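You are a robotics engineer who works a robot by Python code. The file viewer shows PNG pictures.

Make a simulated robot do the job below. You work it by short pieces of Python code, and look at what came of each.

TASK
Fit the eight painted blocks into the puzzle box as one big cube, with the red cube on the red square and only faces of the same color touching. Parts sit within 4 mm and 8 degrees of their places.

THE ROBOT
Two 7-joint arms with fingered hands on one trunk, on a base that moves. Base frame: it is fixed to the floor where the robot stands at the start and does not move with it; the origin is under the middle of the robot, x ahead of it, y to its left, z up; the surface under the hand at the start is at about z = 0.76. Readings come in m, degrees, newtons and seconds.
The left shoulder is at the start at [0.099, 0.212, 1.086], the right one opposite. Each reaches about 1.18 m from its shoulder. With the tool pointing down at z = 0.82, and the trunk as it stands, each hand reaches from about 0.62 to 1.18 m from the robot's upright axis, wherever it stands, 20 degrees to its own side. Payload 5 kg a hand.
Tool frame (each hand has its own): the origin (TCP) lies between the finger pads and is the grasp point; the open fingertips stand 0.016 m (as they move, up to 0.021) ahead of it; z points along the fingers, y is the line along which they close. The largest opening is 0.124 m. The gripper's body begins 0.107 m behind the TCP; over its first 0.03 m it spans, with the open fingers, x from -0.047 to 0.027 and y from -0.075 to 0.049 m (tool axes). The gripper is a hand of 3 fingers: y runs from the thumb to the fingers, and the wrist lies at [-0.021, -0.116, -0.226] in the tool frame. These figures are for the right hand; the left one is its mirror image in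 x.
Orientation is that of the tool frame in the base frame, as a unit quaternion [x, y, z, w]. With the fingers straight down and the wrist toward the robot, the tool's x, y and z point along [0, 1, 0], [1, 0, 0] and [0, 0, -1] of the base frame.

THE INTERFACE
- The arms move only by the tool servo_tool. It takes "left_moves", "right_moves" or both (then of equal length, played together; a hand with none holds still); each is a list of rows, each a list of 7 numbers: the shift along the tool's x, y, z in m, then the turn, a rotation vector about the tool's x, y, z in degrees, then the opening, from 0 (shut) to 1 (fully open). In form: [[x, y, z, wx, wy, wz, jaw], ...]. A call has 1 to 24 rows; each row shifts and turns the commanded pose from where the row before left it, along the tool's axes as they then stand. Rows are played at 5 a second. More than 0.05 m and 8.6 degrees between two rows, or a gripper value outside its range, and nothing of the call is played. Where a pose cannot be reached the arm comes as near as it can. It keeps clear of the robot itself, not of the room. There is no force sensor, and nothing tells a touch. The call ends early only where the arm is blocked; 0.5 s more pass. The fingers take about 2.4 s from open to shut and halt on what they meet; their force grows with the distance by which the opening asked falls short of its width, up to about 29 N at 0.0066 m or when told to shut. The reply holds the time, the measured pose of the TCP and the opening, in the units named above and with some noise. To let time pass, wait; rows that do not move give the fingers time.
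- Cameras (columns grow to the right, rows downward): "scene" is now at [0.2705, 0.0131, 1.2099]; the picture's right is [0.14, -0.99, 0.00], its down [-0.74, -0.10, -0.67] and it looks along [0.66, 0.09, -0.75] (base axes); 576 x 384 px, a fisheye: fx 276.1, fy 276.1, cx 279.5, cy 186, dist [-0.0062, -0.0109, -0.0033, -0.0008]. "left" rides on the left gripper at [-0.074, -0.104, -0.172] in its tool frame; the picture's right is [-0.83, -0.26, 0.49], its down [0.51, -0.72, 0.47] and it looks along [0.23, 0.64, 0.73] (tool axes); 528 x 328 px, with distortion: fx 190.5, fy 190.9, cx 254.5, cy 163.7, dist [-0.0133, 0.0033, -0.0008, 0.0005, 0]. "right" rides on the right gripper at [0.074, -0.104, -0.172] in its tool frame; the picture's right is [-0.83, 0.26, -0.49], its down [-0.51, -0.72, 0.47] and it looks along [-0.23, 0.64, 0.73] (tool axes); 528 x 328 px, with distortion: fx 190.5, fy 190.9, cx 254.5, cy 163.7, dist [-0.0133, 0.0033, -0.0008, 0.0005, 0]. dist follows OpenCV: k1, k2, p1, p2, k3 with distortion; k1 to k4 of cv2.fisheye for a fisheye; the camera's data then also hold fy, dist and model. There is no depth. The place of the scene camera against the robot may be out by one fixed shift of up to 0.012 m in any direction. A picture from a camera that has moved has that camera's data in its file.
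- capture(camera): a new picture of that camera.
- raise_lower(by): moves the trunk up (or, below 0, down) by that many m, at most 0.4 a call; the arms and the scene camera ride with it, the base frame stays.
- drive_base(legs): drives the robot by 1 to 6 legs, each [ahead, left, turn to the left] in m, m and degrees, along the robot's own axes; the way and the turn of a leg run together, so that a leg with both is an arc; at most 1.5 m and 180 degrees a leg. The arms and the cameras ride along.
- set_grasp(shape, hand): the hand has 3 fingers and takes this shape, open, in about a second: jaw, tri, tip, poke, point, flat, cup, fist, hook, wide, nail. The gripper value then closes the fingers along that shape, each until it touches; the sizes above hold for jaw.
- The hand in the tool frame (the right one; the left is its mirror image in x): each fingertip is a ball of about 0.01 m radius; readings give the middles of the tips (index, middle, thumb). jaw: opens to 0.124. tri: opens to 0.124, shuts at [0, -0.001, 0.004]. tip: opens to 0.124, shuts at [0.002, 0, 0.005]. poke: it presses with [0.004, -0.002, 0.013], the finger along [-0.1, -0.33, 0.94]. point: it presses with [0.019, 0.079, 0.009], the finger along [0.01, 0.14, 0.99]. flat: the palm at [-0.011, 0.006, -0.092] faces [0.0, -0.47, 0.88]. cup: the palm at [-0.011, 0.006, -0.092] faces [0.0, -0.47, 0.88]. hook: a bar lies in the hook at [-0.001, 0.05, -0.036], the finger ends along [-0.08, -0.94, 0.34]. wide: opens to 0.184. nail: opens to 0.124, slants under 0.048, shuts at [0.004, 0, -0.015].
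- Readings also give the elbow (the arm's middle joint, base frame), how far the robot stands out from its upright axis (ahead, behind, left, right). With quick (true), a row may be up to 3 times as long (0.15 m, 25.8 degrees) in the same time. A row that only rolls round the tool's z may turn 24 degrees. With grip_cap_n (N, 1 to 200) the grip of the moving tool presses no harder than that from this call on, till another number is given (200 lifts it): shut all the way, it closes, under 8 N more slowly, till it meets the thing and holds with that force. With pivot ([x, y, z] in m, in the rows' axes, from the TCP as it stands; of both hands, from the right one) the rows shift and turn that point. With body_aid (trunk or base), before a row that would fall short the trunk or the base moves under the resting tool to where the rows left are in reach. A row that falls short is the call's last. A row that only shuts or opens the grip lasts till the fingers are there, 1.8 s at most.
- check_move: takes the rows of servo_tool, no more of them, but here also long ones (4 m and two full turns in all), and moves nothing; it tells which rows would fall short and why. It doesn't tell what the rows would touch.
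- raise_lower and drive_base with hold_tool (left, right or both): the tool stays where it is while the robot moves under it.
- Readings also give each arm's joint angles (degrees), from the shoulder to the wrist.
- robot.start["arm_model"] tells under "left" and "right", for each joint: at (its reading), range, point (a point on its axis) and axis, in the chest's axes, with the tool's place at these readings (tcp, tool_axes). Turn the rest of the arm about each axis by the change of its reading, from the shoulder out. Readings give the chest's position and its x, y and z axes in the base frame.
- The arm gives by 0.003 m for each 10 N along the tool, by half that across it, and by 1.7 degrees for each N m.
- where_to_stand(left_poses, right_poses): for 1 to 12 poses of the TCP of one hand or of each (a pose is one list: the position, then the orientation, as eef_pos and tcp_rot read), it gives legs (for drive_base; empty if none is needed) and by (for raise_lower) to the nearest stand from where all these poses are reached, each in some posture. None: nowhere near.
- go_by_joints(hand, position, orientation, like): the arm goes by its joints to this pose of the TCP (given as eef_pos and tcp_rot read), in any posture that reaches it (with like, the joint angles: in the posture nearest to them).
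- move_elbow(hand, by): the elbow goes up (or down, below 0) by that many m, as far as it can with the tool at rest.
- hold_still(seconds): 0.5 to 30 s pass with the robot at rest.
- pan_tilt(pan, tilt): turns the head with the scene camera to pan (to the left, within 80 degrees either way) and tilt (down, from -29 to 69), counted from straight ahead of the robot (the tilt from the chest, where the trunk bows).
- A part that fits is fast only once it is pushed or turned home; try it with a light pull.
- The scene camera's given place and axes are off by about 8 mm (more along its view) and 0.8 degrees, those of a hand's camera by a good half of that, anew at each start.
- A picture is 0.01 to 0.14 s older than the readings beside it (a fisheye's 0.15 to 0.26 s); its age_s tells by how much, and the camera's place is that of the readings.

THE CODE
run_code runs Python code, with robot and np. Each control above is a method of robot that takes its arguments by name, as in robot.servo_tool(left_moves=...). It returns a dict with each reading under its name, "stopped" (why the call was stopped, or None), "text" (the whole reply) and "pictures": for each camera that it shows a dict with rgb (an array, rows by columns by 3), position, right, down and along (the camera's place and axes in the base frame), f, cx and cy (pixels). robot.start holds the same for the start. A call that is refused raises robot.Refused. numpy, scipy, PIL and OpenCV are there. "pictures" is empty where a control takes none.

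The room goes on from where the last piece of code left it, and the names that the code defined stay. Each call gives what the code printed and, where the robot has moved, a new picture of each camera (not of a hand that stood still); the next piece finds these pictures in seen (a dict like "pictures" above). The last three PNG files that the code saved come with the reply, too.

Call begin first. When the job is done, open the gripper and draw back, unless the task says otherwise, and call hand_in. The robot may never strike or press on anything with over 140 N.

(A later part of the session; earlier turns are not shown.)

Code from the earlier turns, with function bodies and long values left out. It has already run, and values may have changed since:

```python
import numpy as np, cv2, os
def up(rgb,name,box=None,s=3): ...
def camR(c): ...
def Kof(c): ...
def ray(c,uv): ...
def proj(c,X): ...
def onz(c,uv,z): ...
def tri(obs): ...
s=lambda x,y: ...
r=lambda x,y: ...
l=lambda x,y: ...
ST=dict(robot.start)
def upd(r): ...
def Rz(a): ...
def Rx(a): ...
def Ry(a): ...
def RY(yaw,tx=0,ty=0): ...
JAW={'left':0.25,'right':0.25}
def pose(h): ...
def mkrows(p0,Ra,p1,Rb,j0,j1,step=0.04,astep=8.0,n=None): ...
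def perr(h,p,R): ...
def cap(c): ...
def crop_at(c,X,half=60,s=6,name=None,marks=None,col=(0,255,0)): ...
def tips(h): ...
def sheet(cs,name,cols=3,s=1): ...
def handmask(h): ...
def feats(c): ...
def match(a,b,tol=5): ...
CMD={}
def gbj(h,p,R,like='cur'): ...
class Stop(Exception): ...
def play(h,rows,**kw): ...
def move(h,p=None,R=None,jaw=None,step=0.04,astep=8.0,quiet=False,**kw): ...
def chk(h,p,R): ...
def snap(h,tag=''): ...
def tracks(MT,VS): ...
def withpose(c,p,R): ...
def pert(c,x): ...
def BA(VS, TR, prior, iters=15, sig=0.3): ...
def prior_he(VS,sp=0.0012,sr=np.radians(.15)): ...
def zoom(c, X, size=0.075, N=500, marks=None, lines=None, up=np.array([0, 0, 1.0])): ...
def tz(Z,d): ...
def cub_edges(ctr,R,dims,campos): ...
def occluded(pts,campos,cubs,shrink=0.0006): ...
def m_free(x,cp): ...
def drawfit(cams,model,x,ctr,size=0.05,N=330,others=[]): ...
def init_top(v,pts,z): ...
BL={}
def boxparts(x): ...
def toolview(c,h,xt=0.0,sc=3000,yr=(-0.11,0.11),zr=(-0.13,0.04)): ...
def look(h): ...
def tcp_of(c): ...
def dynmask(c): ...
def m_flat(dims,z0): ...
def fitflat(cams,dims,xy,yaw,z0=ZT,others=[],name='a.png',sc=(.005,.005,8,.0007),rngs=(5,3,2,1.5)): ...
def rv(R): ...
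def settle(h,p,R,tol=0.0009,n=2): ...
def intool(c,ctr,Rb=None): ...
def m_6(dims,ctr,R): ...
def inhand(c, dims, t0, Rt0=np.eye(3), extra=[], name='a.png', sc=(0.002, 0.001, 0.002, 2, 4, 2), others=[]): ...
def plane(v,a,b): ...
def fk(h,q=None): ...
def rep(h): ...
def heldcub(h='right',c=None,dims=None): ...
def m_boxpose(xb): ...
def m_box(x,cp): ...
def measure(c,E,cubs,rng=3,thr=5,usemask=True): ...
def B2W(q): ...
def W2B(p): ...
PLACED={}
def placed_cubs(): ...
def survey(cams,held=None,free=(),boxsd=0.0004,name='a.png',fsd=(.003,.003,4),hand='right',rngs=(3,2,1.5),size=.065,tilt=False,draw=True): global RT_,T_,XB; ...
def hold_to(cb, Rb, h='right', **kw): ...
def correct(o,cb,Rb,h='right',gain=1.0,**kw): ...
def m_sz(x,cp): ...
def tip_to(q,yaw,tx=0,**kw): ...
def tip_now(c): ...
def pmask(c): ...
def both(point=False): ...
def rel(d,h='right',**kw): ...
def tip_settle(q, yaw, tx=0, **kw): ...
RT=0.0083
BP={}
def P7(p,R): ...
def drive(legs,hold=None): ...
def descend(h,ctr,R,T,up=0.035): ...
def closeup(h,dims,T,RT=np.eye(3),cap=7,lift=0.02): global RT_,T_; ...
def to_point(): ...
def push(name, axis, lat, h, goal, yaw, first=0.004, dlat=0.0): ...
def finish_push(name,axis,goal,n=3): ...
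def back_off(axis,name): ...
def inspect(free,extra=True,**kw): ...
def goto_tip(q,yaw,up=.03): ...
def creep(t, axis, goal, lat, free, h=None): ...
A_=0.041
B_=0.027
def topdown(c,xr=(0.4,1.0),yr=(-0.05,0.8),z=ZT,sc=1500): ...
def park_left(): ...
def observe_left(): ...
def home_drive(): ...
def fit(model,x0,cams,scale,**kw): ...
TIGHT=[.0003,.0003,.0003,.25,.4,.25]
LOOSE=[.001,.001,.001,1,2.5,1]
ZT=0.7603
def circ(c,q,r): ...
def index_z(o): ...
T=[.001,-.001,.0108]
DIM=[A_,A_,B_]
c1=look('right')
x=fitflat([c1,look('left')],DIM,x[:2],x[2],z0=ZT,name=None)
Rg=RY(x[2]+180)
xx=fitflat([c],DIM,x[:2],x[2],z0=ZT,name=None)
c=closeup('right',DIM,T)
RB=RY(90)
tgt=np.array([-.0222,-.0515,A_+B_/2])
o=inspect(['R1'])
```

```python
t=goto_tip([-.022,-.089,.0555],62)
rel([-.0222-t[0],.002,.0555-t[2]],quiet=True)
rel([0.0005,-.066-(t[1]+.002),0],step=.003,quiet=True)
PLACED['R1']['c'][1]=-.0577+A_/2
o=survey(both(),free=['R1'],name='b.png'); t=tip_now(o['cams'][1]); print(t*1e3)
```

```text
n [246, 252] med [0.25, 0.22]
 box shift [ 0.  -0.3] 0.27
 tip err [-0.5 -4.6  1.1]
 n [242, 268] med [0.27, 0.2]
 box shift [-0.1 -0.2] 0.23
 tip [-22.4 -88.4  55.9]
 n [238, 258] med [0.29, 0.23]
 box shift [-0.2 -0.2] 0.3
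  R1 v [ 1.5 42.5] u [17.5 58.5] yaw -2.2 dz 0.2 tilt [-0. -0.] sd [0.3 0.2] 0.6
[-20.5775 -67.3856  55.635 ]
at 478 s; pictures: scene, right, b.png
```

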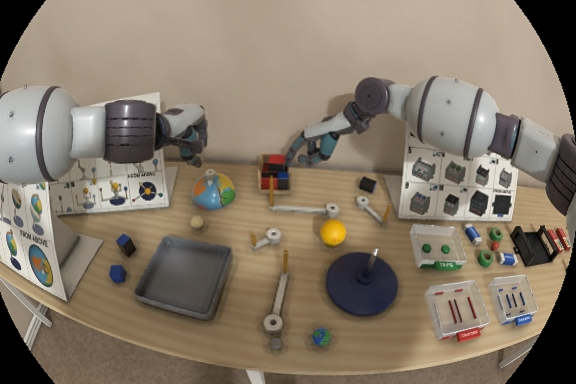

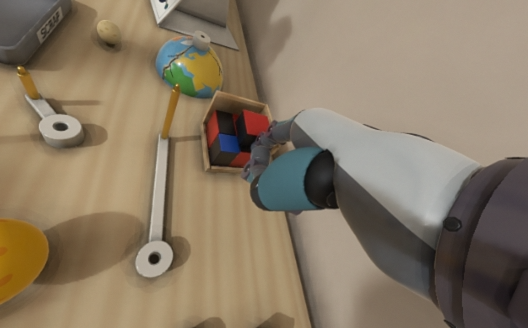

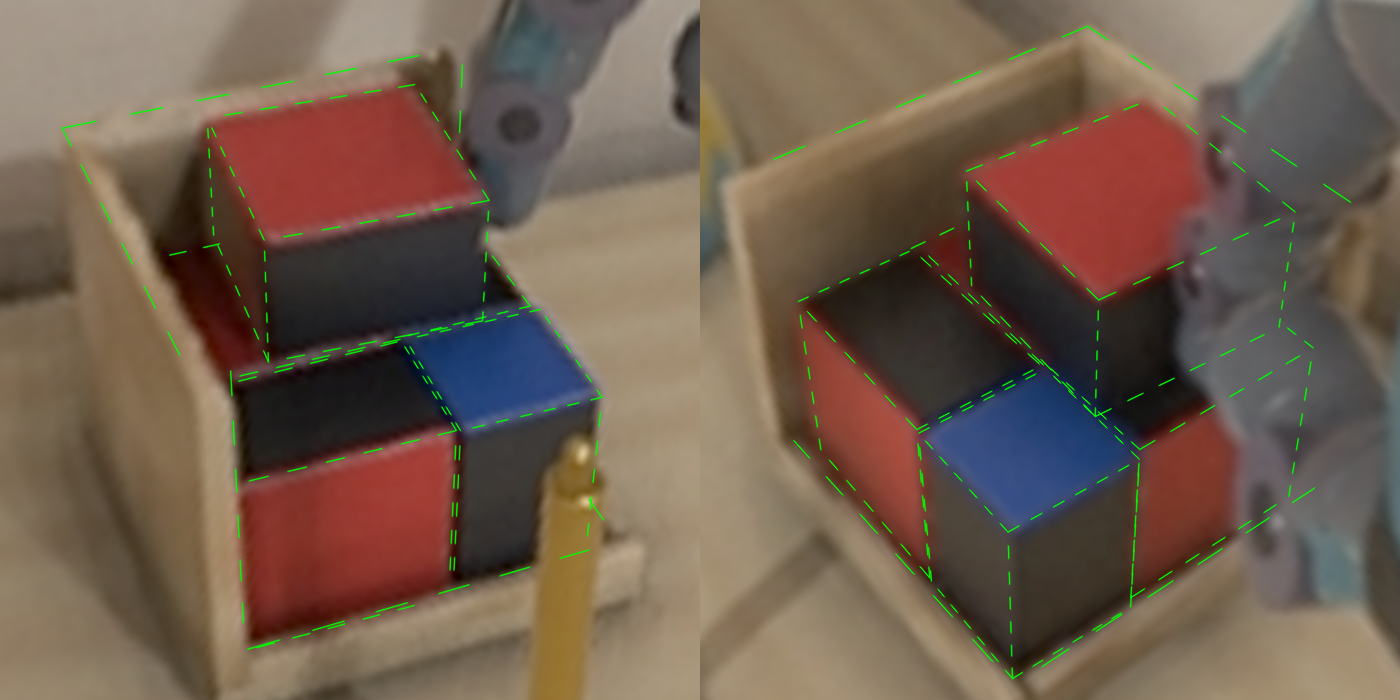

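```python
rel([0.0003,.013,0],step=.003,quiet=True); PLACED['R1']['c'][1]+=.013
o=survey(both(),free=['R1'],draw=False); t=tip_now(o['cams'][1]); print(t*1e3)
t=creep(t,1,-.0497,t[0],['R1'])
rel([-.002,-.01,.002],step=.004,quiet=True); rel([-.01,-.02,.05],step=.02,quiet=True)
o=inspect(['R1'])
sheet([zoom(c,B2W([-.035,-.035,.04]),.06,750) for c in o['cams']],'c.png',2)
```

```text
n [219, 252] med [0.3, 0.22]
 box shift [-0.  -0.2] 0.28
  R1 v [ 1. 42.] u [ 4.4 45.4] yaw -5.4 dz 0.1 tilt [ 0. -0.] sd [0.3 0.2] 0.7
[-20.6719 -54.2734  55.5423]
 n [216, 253] med [0.29, 0.23]
 box shift [-0. -0.] 0.32
  R1 v [ 1.1 42.1] u [ 2.6 43.6] yaw -5.7 dz 0.1 tilt [-0. -0.] sd [0.3 0.2] 0.7
 tip [-20.8 -52.   56.6]
 n [215, 256] med [0.3, 0.24]
 box shift [-0.1 -0. ] 0.32
  R1 v [ 1.1 42.1] u [ 1.8 42.8] yaw -5.2 dz 0.2 tilt [-0. -0.] sd [0.3 0.3] 0.7
 tip [-21.  -51.   55.9]
 n [211, 266] med [0.3, 0.29]
 box shift [-0.  -0.1] 0.27
  R1 v [ 0.7 41.7] u [ 1.2 42.2] yaw -4.3 dz 0.1 tilt [ 0. -0.] sd [0.3 0.3] 0.7
 tip [-20.8 -49.7  56.5]
 n [228, 303] med [0.32, 0.2]
 box shift [-0.5  0.2] 0.28
  R1 v [ 0.4 41.4] u [ 0.6 41.6] yaw -2.4 dz 0.0 tilt [ 0. -0.] sd [0.3 0.2] 0.6
at 491 s; pictures: scene, right, a.png, c.png
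```

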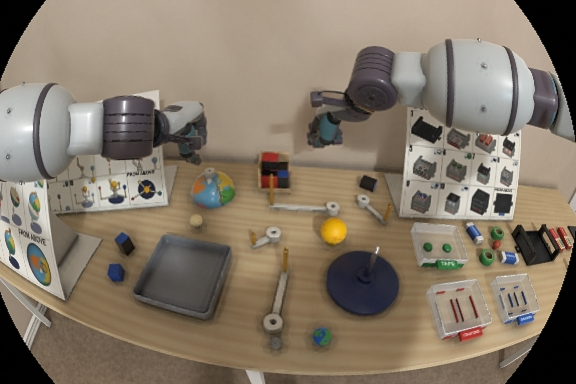

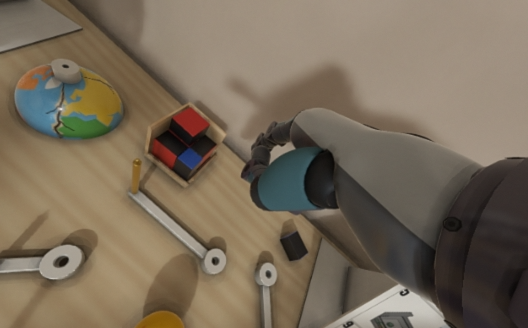

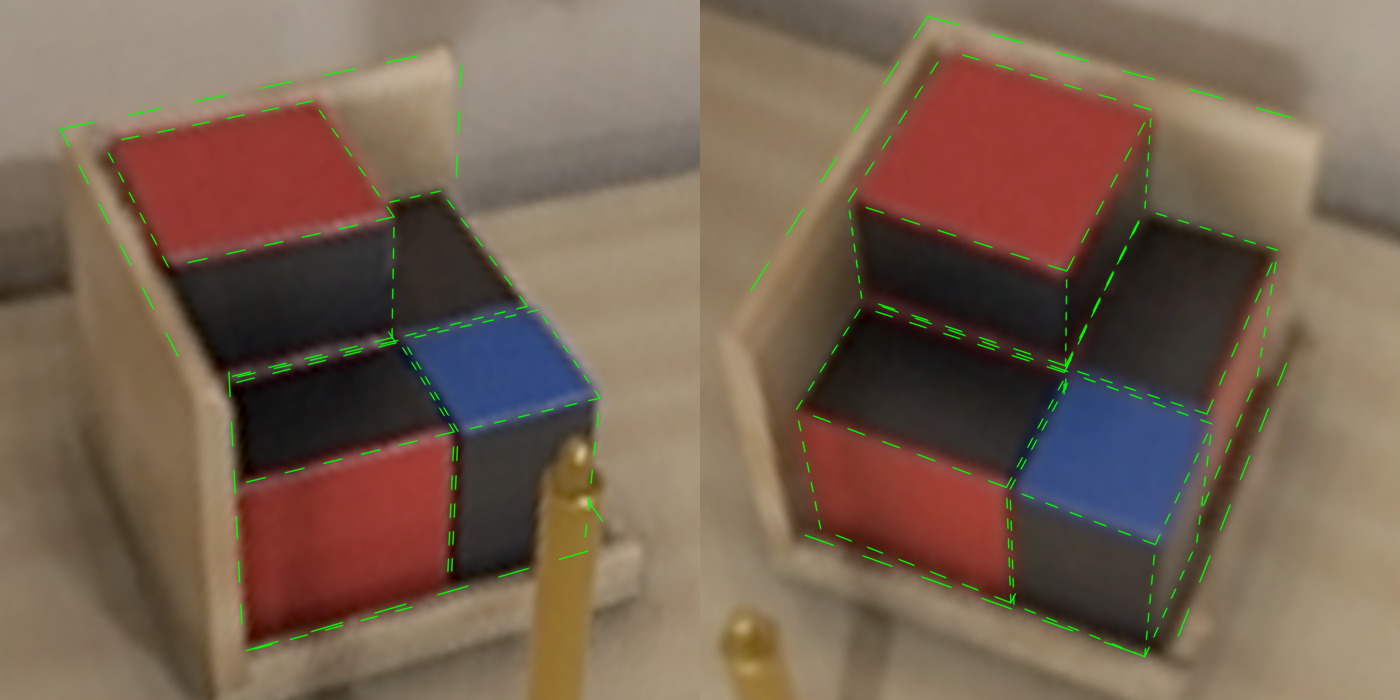

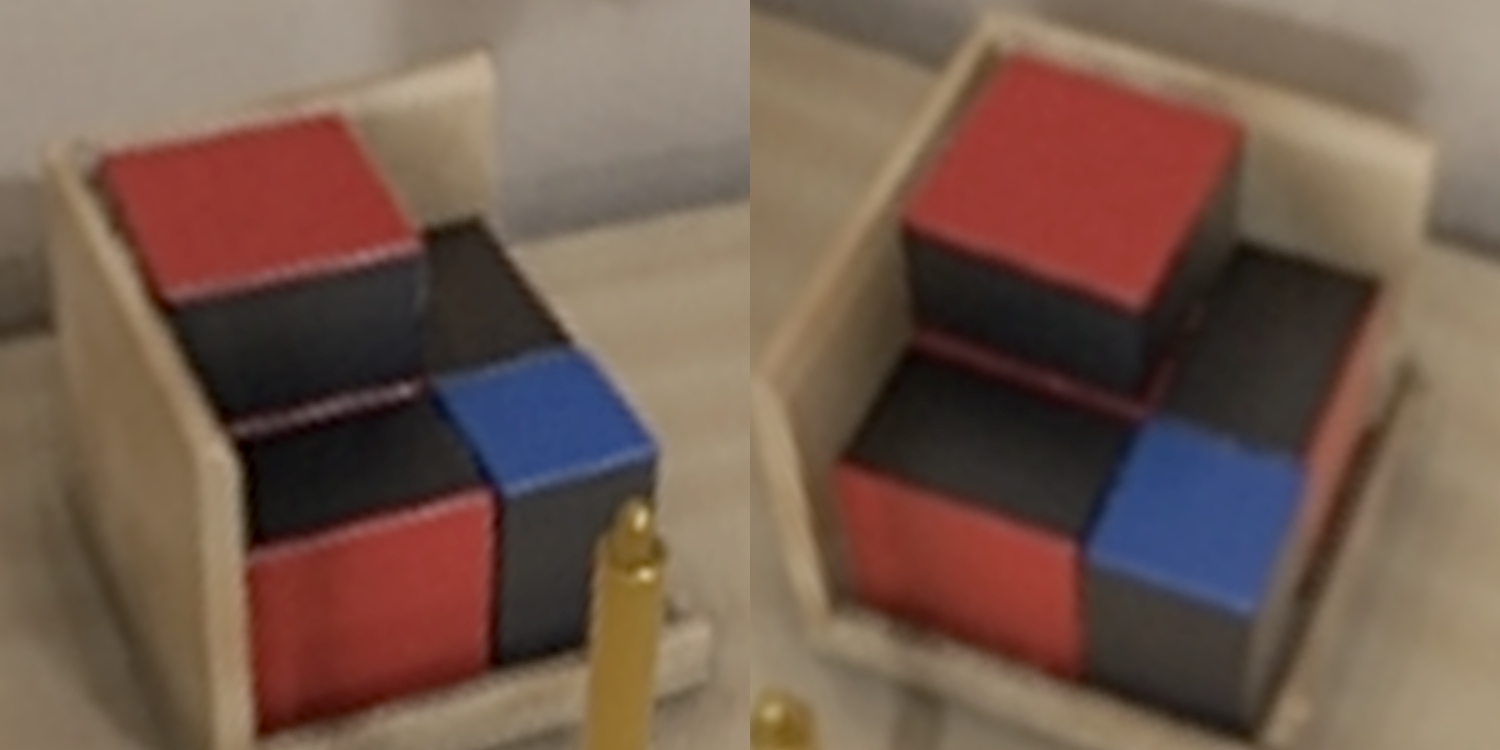

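```python
upd(robot.set_grasp(shape='tip',hand='right')); play('right',[[0,0,0,0,0,0,0.37]])
chk('right',[.9064,.0404,.785],RY(-29))
move('right',[0.87,0.09,0.90],RY(-29)); c1=look('right')
move('right',[0.90,0.06,0.85],RY(-29)); c2=look('right')
BP['B2']=fitflat([c1,c2,look('left')],[A_,B_,B_],BL['B2'][:2],BL['B2'][3],z0=ZT)
```

```text
every row is in reach
right fingertips at the last pose, as now bent (base frame): [[0.934, 0.028, 0.78], [0.896, 0.033, 0.842], [0.876, 0.059, 0.781]]
right cmd [0.87 0.09 0.9 ] c-m [-1.7 -1.  -1.4] [-0.3  0.3  0.2] w 0.0453 q [ 146   34 -113  100   67  -79   98] elb [ 0.52 -0.23  1.22] wr [0.758 0.127 1.127]
right cmd [0.9  0.06 0.85] c-m [ 1.  -2.  -0.2] [ 0.   0.  -0.1] w 0.0453 q [ 143   35 -115   96   64  -74   96] elb [ 0.52 -0.24  1.19] wr [0.789 0.099 1.075]
 n [47, 43, 0] med [0.11, 0.15]
 fit [   0.9064    0.0414 -119.142    -0.0003] sd [0.0005 0.0006 0.7643 0.0006]
at 498 s; pictures: scene, right, a.png
```

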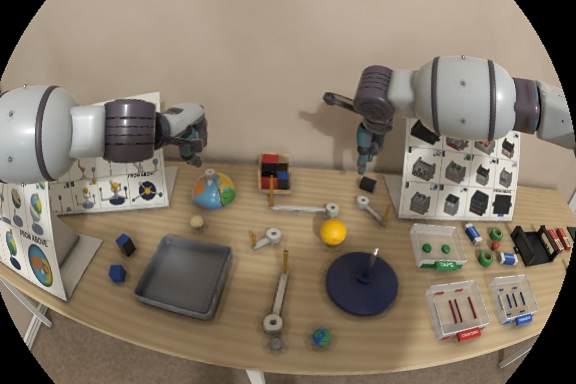

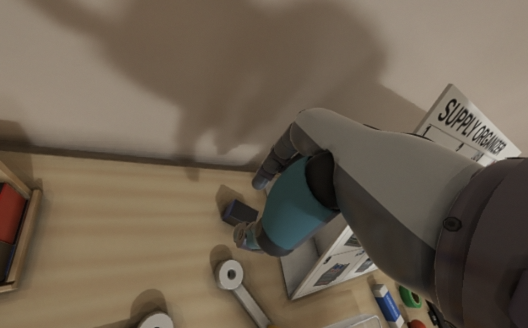

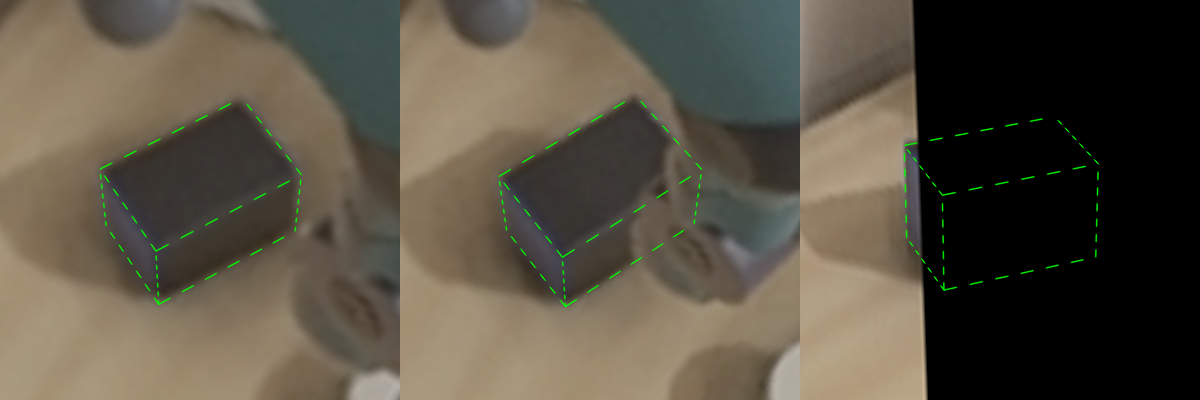

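```python
print('sheet corner',onz(c2,np.array([290,299.]),ZT))
x=BP['B2']; Rg=RY(x[2]+90); T=[-.001,-.001,.0108]; DIM=[A_,B_,B_]
c=descend('right',[x[0],x[1],ZT+B_/2],Rg,T,up=.035)
xx=fitflat([c],DIM,x[:2],x[2],z0=ZT,name=None); print(intool(c,[xx[0],xx[1],ZT+B_/2]))
c=closeup('right',DIM,T)
```

```text
sheet corner [ 0.7861 -0.0265  0.7603]
 hover err [-2.5 -0.8  1.6]
right cmd [0.9052 0.0409 0.7862] c-m [ 1.7 -2.7 -0.5] [-0.2  0.1 -0.1] w 0.0453 q [ 139   36 -118   95   60  -70   98] elb [ 0.53 -0.24  1.16] wr [0.791 0.08  1.012]
   settle err mm [ 3.7 -1.1 -2.4] deg [-0.09  0.1  -0.12]
   settle err mm [-0.2  0.4  0.1] deg [-0.11  0.09 -0.18]
 n [50] med [0.19]
 fit [   0.9076    0.04   -119.1928   -0.0002] sd [0.0007 0.0007 0.7477 0.0007]
[-0.0014  0.0003  0.0107]
0.0254 [[0.0014, 0.0233, 0.0049], [-0.0129, -0.0036, -0.0703], [-0.0006, -0.0207, 0.0022]]
right cmd [0.9086 0.0399 0.8041] c-m [ 1.3 -2.2 -0.5] [ 0.   0.  -0.2] w 0.0254 q [ 140   36 -116   95   61  -71   97] elb [ 0.52 -0.24  1.17] wr [0.796 0.079 1.03 ]
 n [39] med [0.18]
 in hand mm [-1.1  0.4 10.1] deg [-0.1  0.6  0.5] sd [0.2 0.4 0.6] [1.  0.7 0.8]
at 508 s; pictures: scene, right, a.png
```

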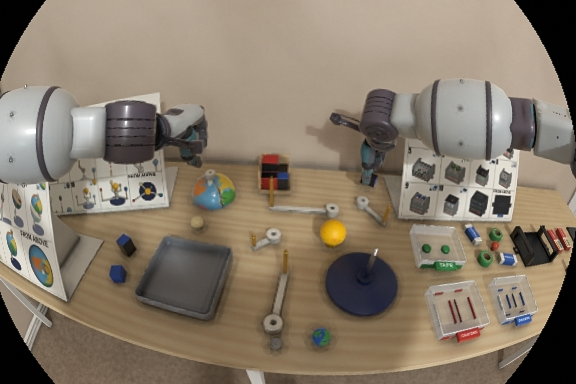

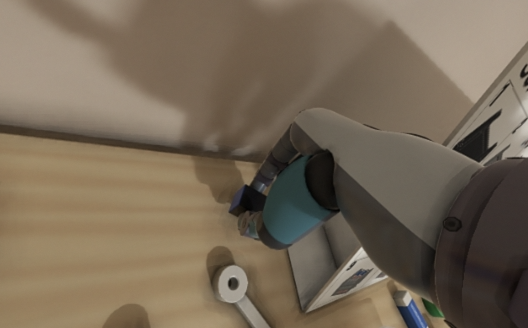

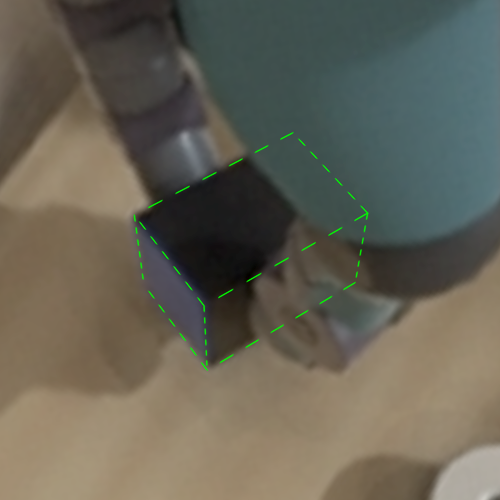

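```python
move('right',[0.90,0.07,0.86],step=.015,quiet=True)
move('right',[0.85,0.18,0.93],RY(10),step=.03,quiet=True)
RB=RY(90); tgt=np.array([-.056,-.0562,A_+B_/2])
hold_to(tgt+[0,-.005,.09],RB,step=.03,quiet=True)
hold_to(tgt+[0,-.006,.036],RB,step=.015)
o=survey(both(),DIM,boxsd=.001,name='b.png'); T_,RT_=o['T'],o['RT']
correct(o,tgt+[0,-.0015,.008],RB,step=.005)
o=survey(both(),DIM); index_z(o)
```

```text
right cmd [0.8752 0.2695 0.8701] c-m [ 2.2 -1.7 -0.9] [-0.   0.3 -0. ] w 0.0253 q [127  24 -90  72 118 -65 -52] elb [ 0.58 -0.15  1.09] wr [0.899 0.156 1.097]
 n [254, 170] med [0.2, 0.16]
 box shift [0.1 0.3] 0.51
  held c [-58.3 -59.8  91.2] rot [-0.2  1.   0.2] bottom v [38.  38.1 79.  79.1] u [46.3 46.5 73.3 73.5] z [77.3 77.4 78.1 78.2] | T [-0.9  0.   9.8] [ 0.1  1.9 -0.2]
right cmd [0.8772 0.2718 0.8413] c-m [ 1.5 -1.3  0.2] [ 0.1  0.2 -0.3] w 0.0253 q [125  24 -90  72 116 -63 -52] elb [ 0.58 -0.15  1.08] wr [0.897 0.158 1.068]
 n [203, 136] med [0.25, 0.2]
 box shift [0.1 0. ] 0.23
  held c [-55.1 -57.7  62.4] rot [-0.2  0.3  0.6] bottom v [34.6 34.9 75.6 75.8] u [44.  44.4 71.  71.4] z [48.8 48.9 49.  49.1] | T [-0.9 -0.2  9.6] [ 0.1  2.1 -0.3]
  index ball [-57.1 -36.1  67.3]
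at 520 s; pictures: scene, right, b.png, a.png
```

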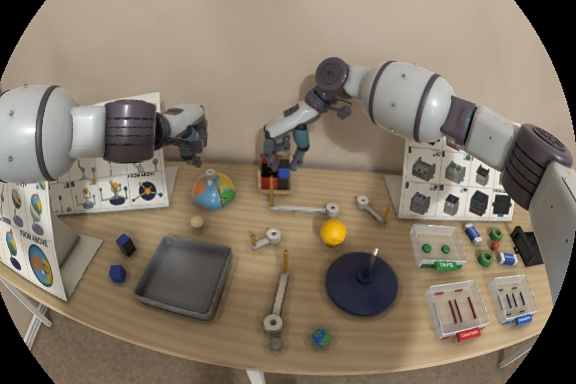

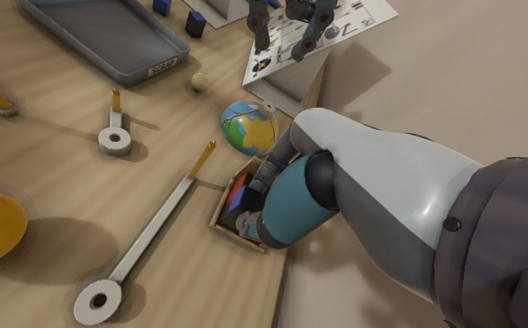

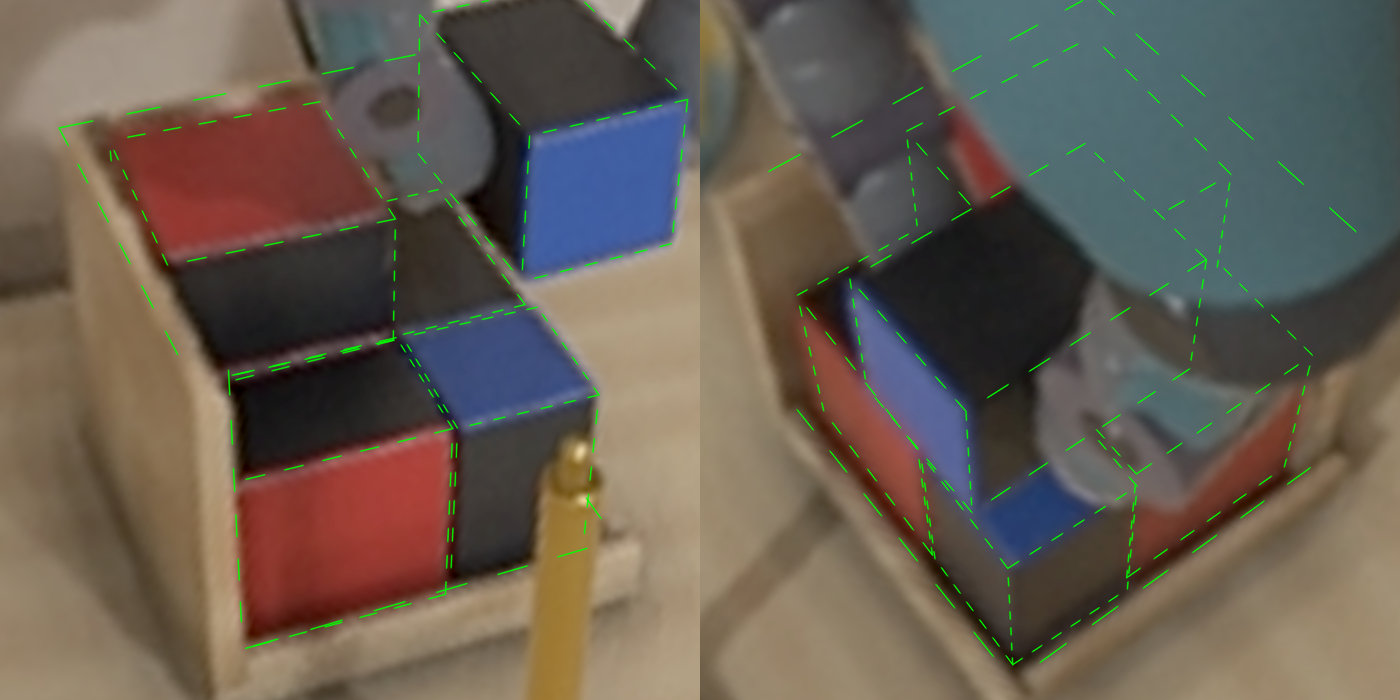

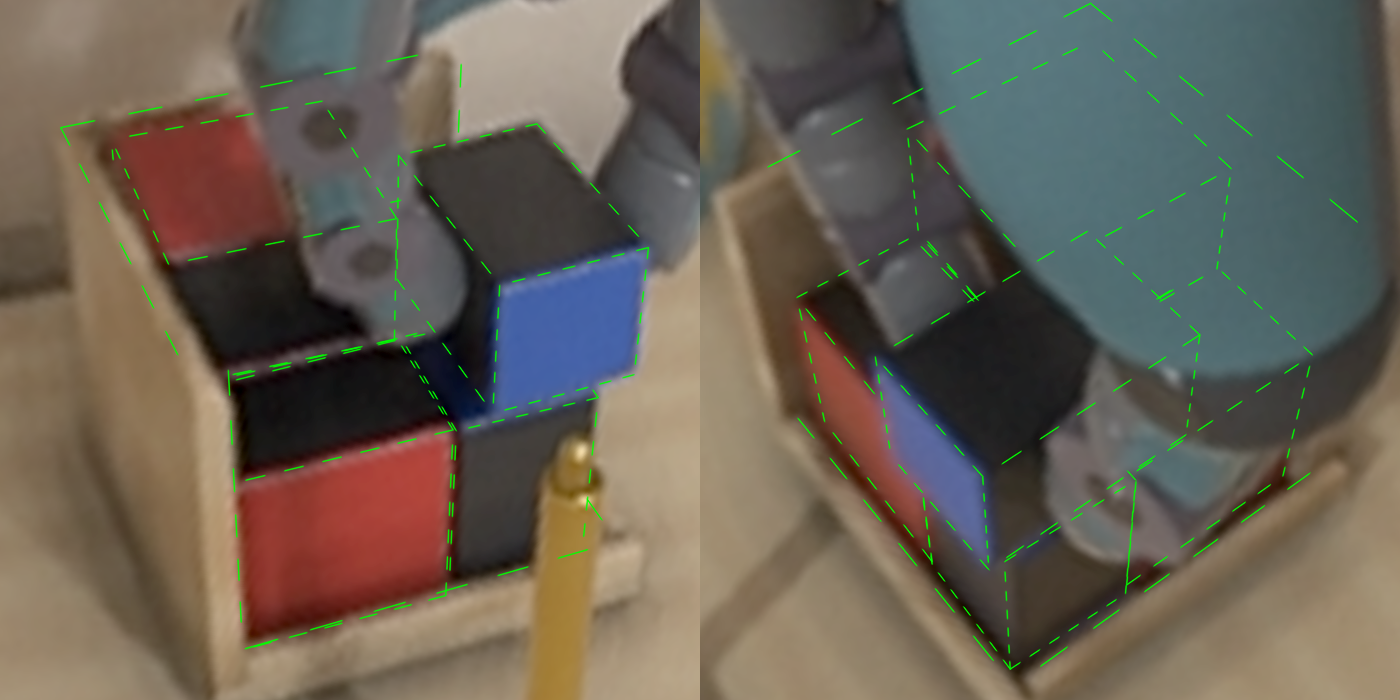

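```python
T_,RT_=o['T'],o['RT']; HELDSC=TIGHT
correct(o,tgt+[0,0,.003],RB,step=.002)
o=survey(both(),DIM,draw=False)
correct(o,tgt+[0,0,.0],RB,step=.001)
o=survey(both(),DIM,name='b.png')
play('right',[[0,0,0,0,0,0,0.275]]); upd(robot.hold_still(seconds=0.6)); print(ST['right_width'])
rel([0,0,.025],step=.005,quiet=True)
rel([-.01,-.02,.04],step=.02,quiet=True)
HELDSC=LOOSE
PLACED['B2']=dict(c=np.r_[o['c'][:2],A_+B_/2],yaw=0.,dims=DIM)
to_point()
o=inspect(['B2'])
```

```text
right cmd [0.8762 0.2732 0.8364] c-m [ 0.3 -3.1 -0.2] [-0.3 -0.1 -0.3] w 0.0253 q [125  24 -90  72 116 -62 -52] elb [ 0.58 -0.15  1.07] wr [0.896 0.159 1.064]
 n [179, 140] med [0.23, 0.28]
 box shift [ 0.2 -0.2] 0.15
  held c [-55.  -55.2  58. ] rot [0.5 0.3 0.1] bottom v [34.5 34.6 75.5 75.6] u [41.6 41.7 68.6 68.7] z [44.3 44.5 44.5 44.7] | T [-0.8 -0.4  9.3] [ 0.1  2.1 -0.3]
right cmd [0.8752 0.2722 0.8329] c-m [ 2.4 -3.7 -2.1] [-0.2  0.  -0.1] w 0.0253 q [125  24 -91  74 115 -61 -51] elb [ 0.58 -0.15  1.07] wr [0.891 0.161 1.061]
 n [176, 122] med [0.26, 0.24]
 box shift [-0.  -0.1] 0.41
  held c [-57.8 -55.5  56. ] rot [-0.2 -0.2 -0.4] bottom v [37.2 37.4 78.2 78.4] u [41.9 42.2 68.9 69.2] z [42.4 42.5 42.6 42.7] | T [-0.8 -0.2  9.6] [ 0.1  2.1 -0.3]
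0.0342
 n [241, 307] med [0.28, 0.2]
 box shift [-0.5  0.1] 0.21
  B2 v [36.4 77.4] u [42. 69.] yaw -0.6 dz 0.3 tilt [0. 0.] sd [0.3 0.2] 0.4
at 535 s; pictures: scene, right, b.png, a.png
```

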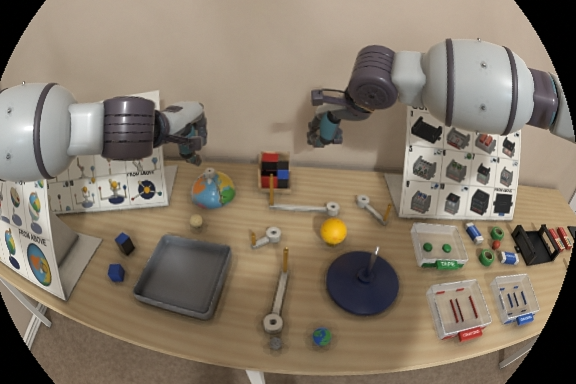

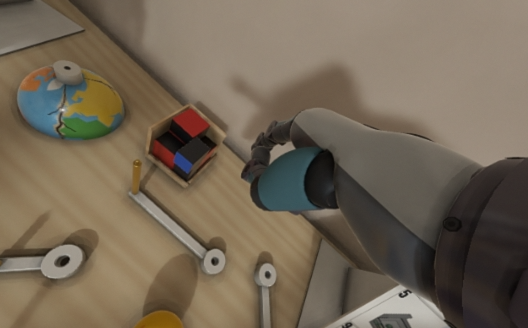

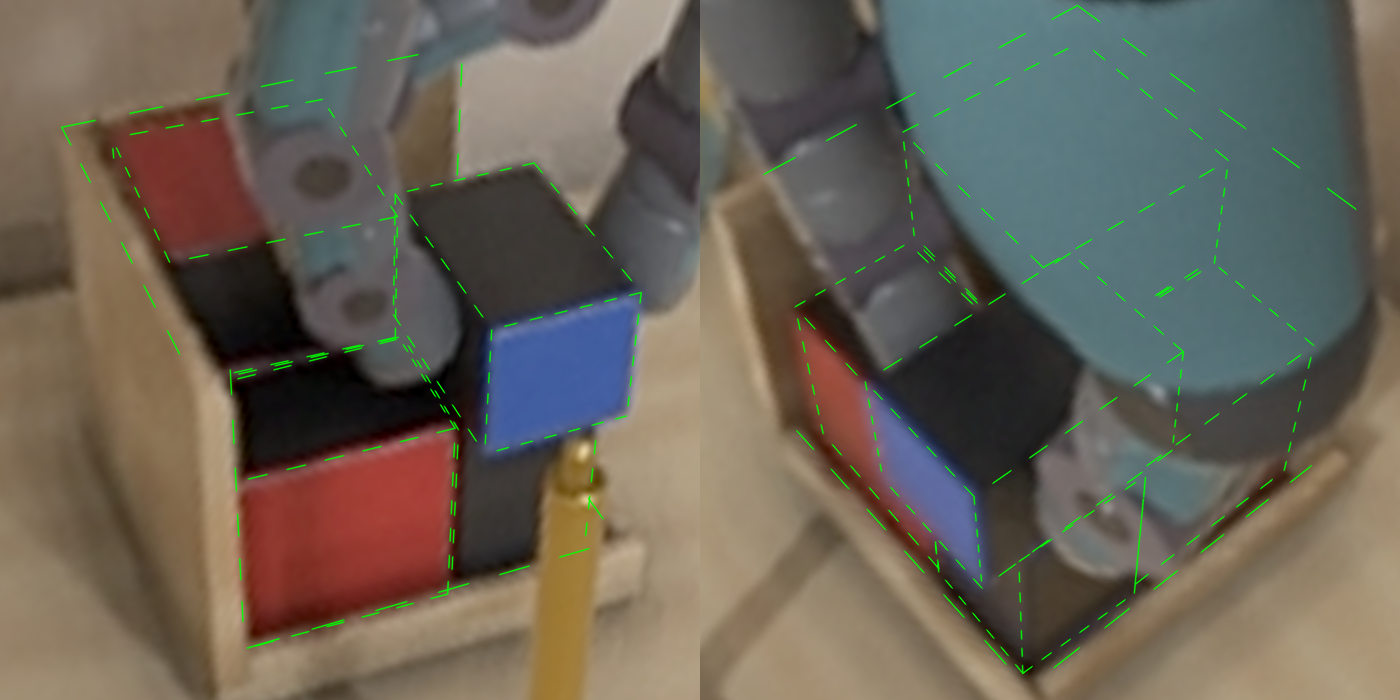

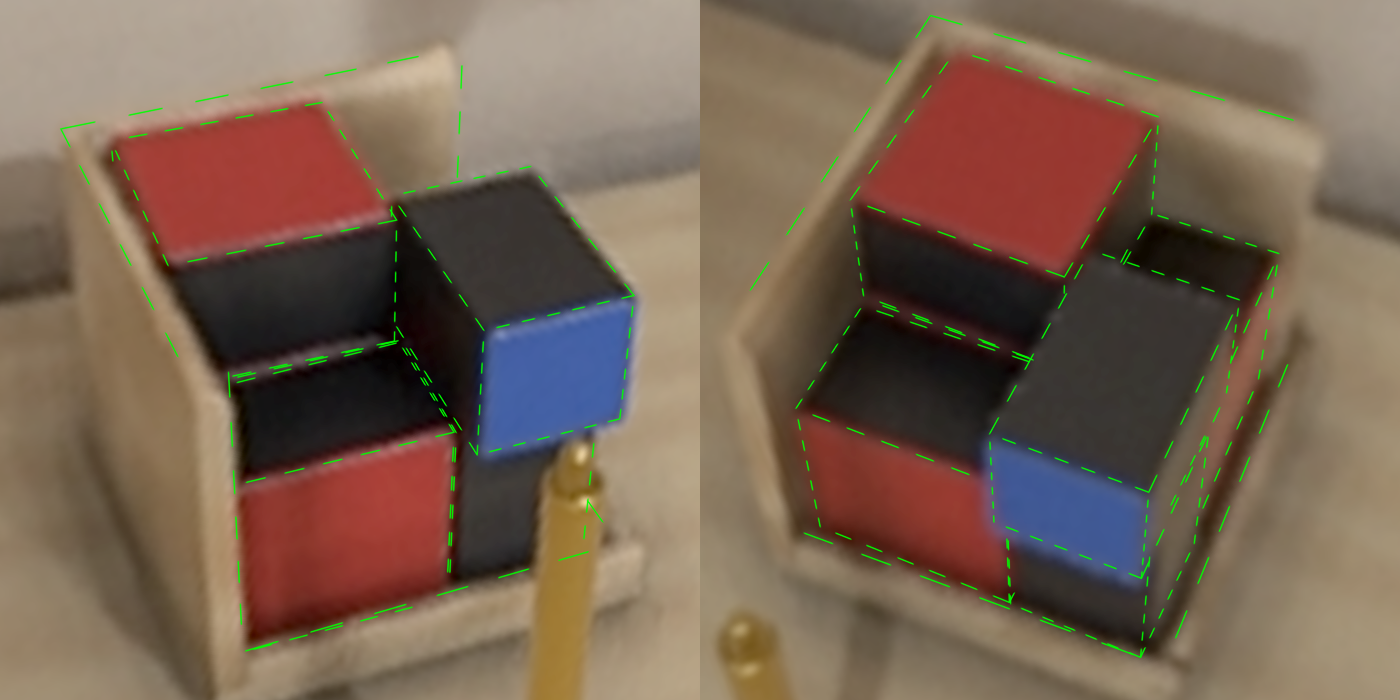

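```python
t=goto_tip([-.096,-.0567,.055],45)
rel([.002,-.0567-t[1],.055-t[2]],quiet=True); t0=t[0]+.002
for g in(-.075,-.062):
    rel([g-t0,0,0],step=.003,quiet=True)
    PLACED['B2']['c'][0]=g+RT+A_/2
    o=survey(both(),free=['B2'],name='b.png'); t=tip_now(o['cams'][1]); print(t*1e3); t0=t[0]
    if abs(PLACED['B2']['yaw'])>6: break
```

```text
n [227, 55] med [0.25, 0.12]
 box shift [-0.2  0.1] 0.15
 tip err [ 0.2 -4.2 -1.4]
 n [230, 74] med [0.24, 0.22]
 box shift [-0.2  0.1] 0.11
 tip [-95.9 -56.7  54.9]
 n [223, 114] med [0.28, 0.16]
 box shift [-0.3  0.1] 0.13
  B2 v [25.9 66.9] u [41.9 68.9] yaw -1.0 dz -0.0 tilt [0. 0.] sd [0.6 0.3] 0.8
[-76.7144 -57.0487  56.0883]
 n [231, 144] med [0.35, 0.17]
 box shift [-0.3  0.2] 0.11
  B2 v [11.4 52.4] u [41.4 68.4] yaw -2.1 dz 0.1 tilt [-0. -0.] sd [0.7 0.4] 0.9
[-60.6958 -56.4273  55.18  ]
at 547 s; pictures: scene, right, b.png
```

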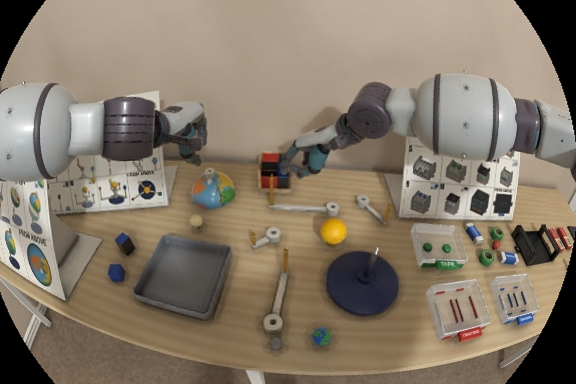

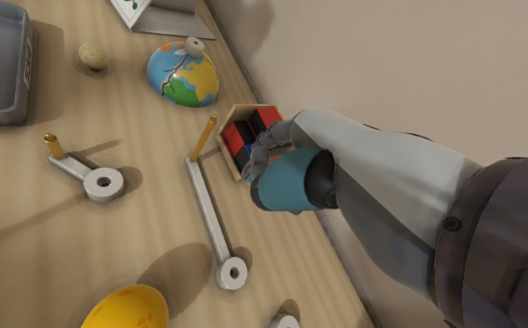

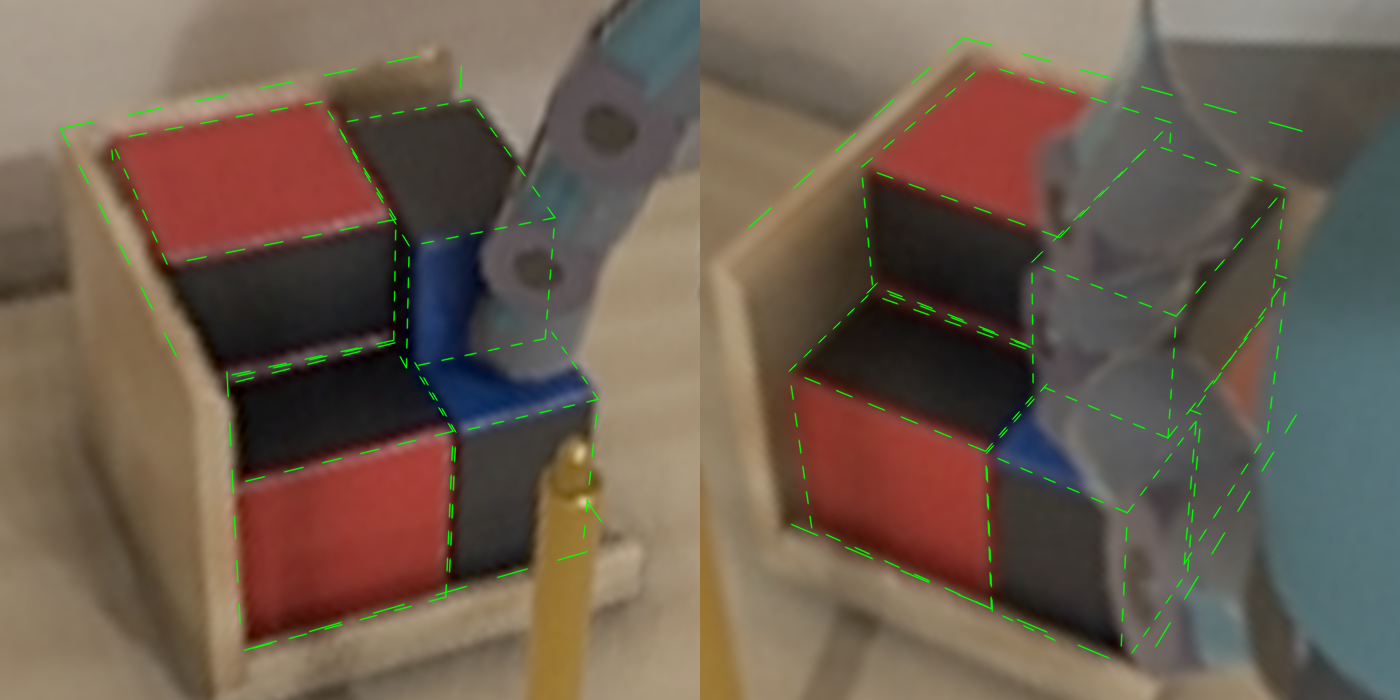

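```python
rel([.007,0,0],step=.003,quiet=True); PLACED['B2']['c'][0]+=.007
o=survey(both(),free=['B2'],draw=False); t=tip_now(o['cams'][1]); print(t*1e3)
PLACED['B2']['c'][0]+=.002
t=creep(t,0,-.0502,t[1],['B2'])
rel([-.01,-.002,.003],step=.004,quiet=True); rel([-.005,-.03,.05],step=.02,quiet=True)
o=inspect(['B2','R1'])
sheet([zoom(c,B2W([-.035,-.035,.04]),.06,750) for c in o['cams']],'c.png',2)
```

```text
n [232, 161] med [0.3, 0.17]
 box shift [-0.2 -0. ] 0.07
  B2 v [ 4.4 45.4] u [41.6 68.6] yaw -1.5 dz 0.0 tilt [-0. -0.] sd [0.8 0.4] 0.9
[-53.2256 -57.6214  55.4285]
 n [234, 164] med [0.31, 0.18]
 box shift [-0.1 -0.3] 0.13
  B2 v [ 3. 44.] u [41.9 68.9] yaw -1.1 dz 0.0 tilt [-0. -0.] sd [0.7 0.4] 0.9
 tip [-51.8 -57.8  55. ]
 n [229, 172] med [0.29, 0.2]
 box shift [-0.4 -0. ] 0.05
  B2 v [ 2.8 43.8] u [41.8 68.8] yaw -1.4 dz 0.0 tilt [-0. -0.] sd [0.7 0.4] 0.9
 tip [-51.4 -57.4  55.2]
 n [238, 178] med [0.28, 0.2]
 box shift [-0.2 -0. ] 0.15
  B2 v [ 2.2 43.2] u [42. 69.] yaw -1.2 dz 0.1 tilt [-0. -0.] sd [0.5 0.3] 0.9
 tip [-49.9 -58.4  55. ]
 n [261, 332] med [0.28, 0.25]
 box shift [-0.5 -0.1] 0.33
  R1 v [ 0.9 41.9] u [ 1. 42.] yaw -1.9 dz 0.2 tilt [-0. -0.] sd [0.3 0.2] 0.6
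  B2 v [ 0.2 41.2] u [42.4 69.4] yaw 0.2 dz 0.1 tilt [-0.  0.] sd [0.3 0.2] 0.5
at 558 s; pictures: scene, right, a.png, c.png
```

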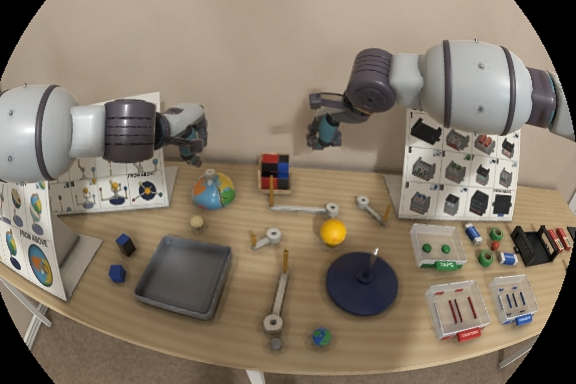

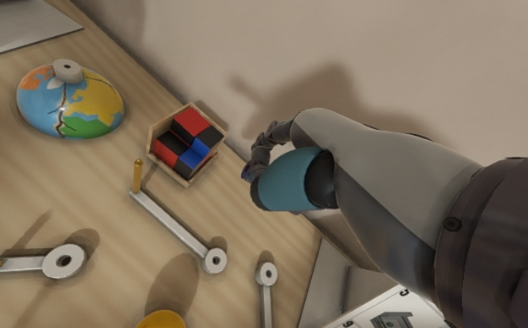

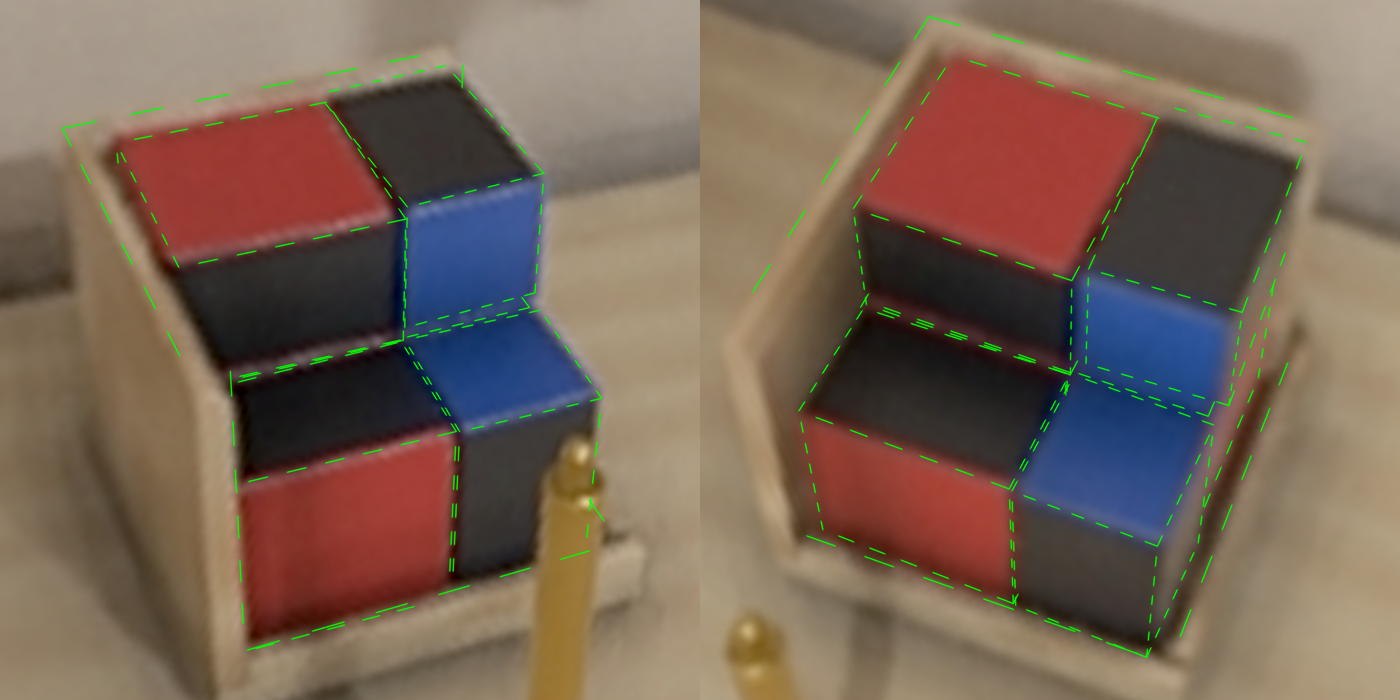

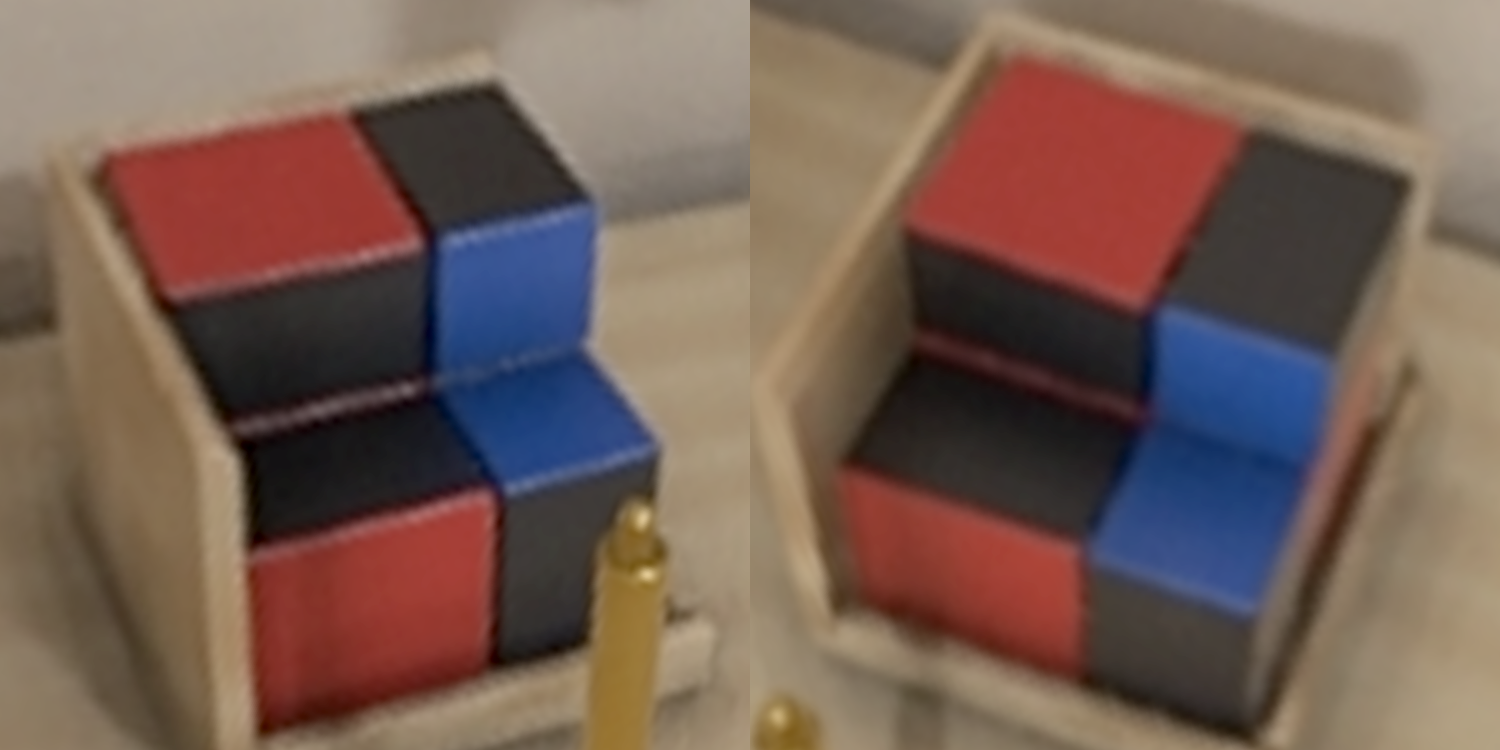

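```python
PLACED['B2']['c'][:2]=[-.0212,-.0556]; PLACED['R1']['c'][:2]=[-.0211,-.0212]
move('right',[0.72,0.18,0.98],RY(60),quiet=True)
upd(robot.set_grasp(shape='tip',hand='right')); play('right',[[0,0,0,0,0,0,0.40]])
park_left()
drive([[-0.08,0.16,0]])
upd(robot.pan_tilt(pan=15,tilt=42))
move('right',[0.66,0.52,0.90],RY(71.4)); c1=look('right')
move('right',[0.64,0.57,0.87],RY(71.4)); c2=look('right')
BP['B3']=fitflat([c1,c2],[B_,B_,A_],BP['B3'][:2],BP['B3'][2],z0=ZT)
BP['Bc']=fitflat([c1,c2],[B_,B_,B_],BP['Bc'][:2],BP['Bc'][2],z0=ZT,name='b.png')
x=BP['B3']
def chkseq(h,poses):
    p0,Ra=CMD[h]; rows=[]
    for p,R in poses: rows+=mkrows(p0,Ra,np.array(p,float),R,JAW[h],JAW[h],n=3); p0,Ra=np.array(p,float),R
    print(robot.check_move(**{h+'_moves':rows})['text'])
chkseq('right',[([x[0],x[1],.85],RY(71.4,0,-42)),([x[0],x[1],.785],RY(71.4,0,-42)),([x[0],x[1],.86],RY(71.4,0,-42)),([.66,.6,.87],RY(40,0,0)),([.66,.62,.85],RY(-10,0,48)),([.66,.62,.78],RY(-10,0,48))])
```

```text
left cmd [0.55 0.88 1.15] c-m [ 3.3 -1.9  0.5] [0.3 0.3 0. ] w 0.0298 q [ 13  76  72 118  67 -96  30] elb [0.1  0.91 1.  ] wr [0.381 0.831 1.337]
base [-0.0535, 0.3818, -0.2] [0.4701, 1.0416, 1.149] [0.6389, 0.3426, 0.9796]
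right cmd [0.66 0.52 0.9 ] c-m [-1.5  2.6 -1.4] [-0.1  0.1  0.2] w 0.0491 q [ 140   26 -102  101  100  -45    2] elb [ 0.48 -0.01  1.18] wr [0.643 0.4   1.126]
right cmd [0.64 0.57 0.87] c-m [-2.8  2.4 -2.4] [0.  0.  0.2] w 0.0491 q [ 140   20 -105  101   95  -41    9] elb [0.5  0.04 1.18] wr [0.627 0.45  1.095]
 n [37, 53] med [0.13, 0.2]
 fit [   0.6159    0.614  -110.7697    0.0001] sd [0.0005 0.0006 0.713  0.0006]
 n [48, 56] med [0.14, 0.23]
 fit [  0.5416   0.6032 -74.7484   0.0003] sd [0.0005 0.0006 0.6301 0.0006]
every row is in reach
right fingertips at the last pose, as now bent (base frame): [[0.695, 0.617, 0.778], [0.647, 0.569, 0.809], [0.626, 0.628, 0.778]]
at 576 s; pictures: scene, right, left, a.png, b.png
```

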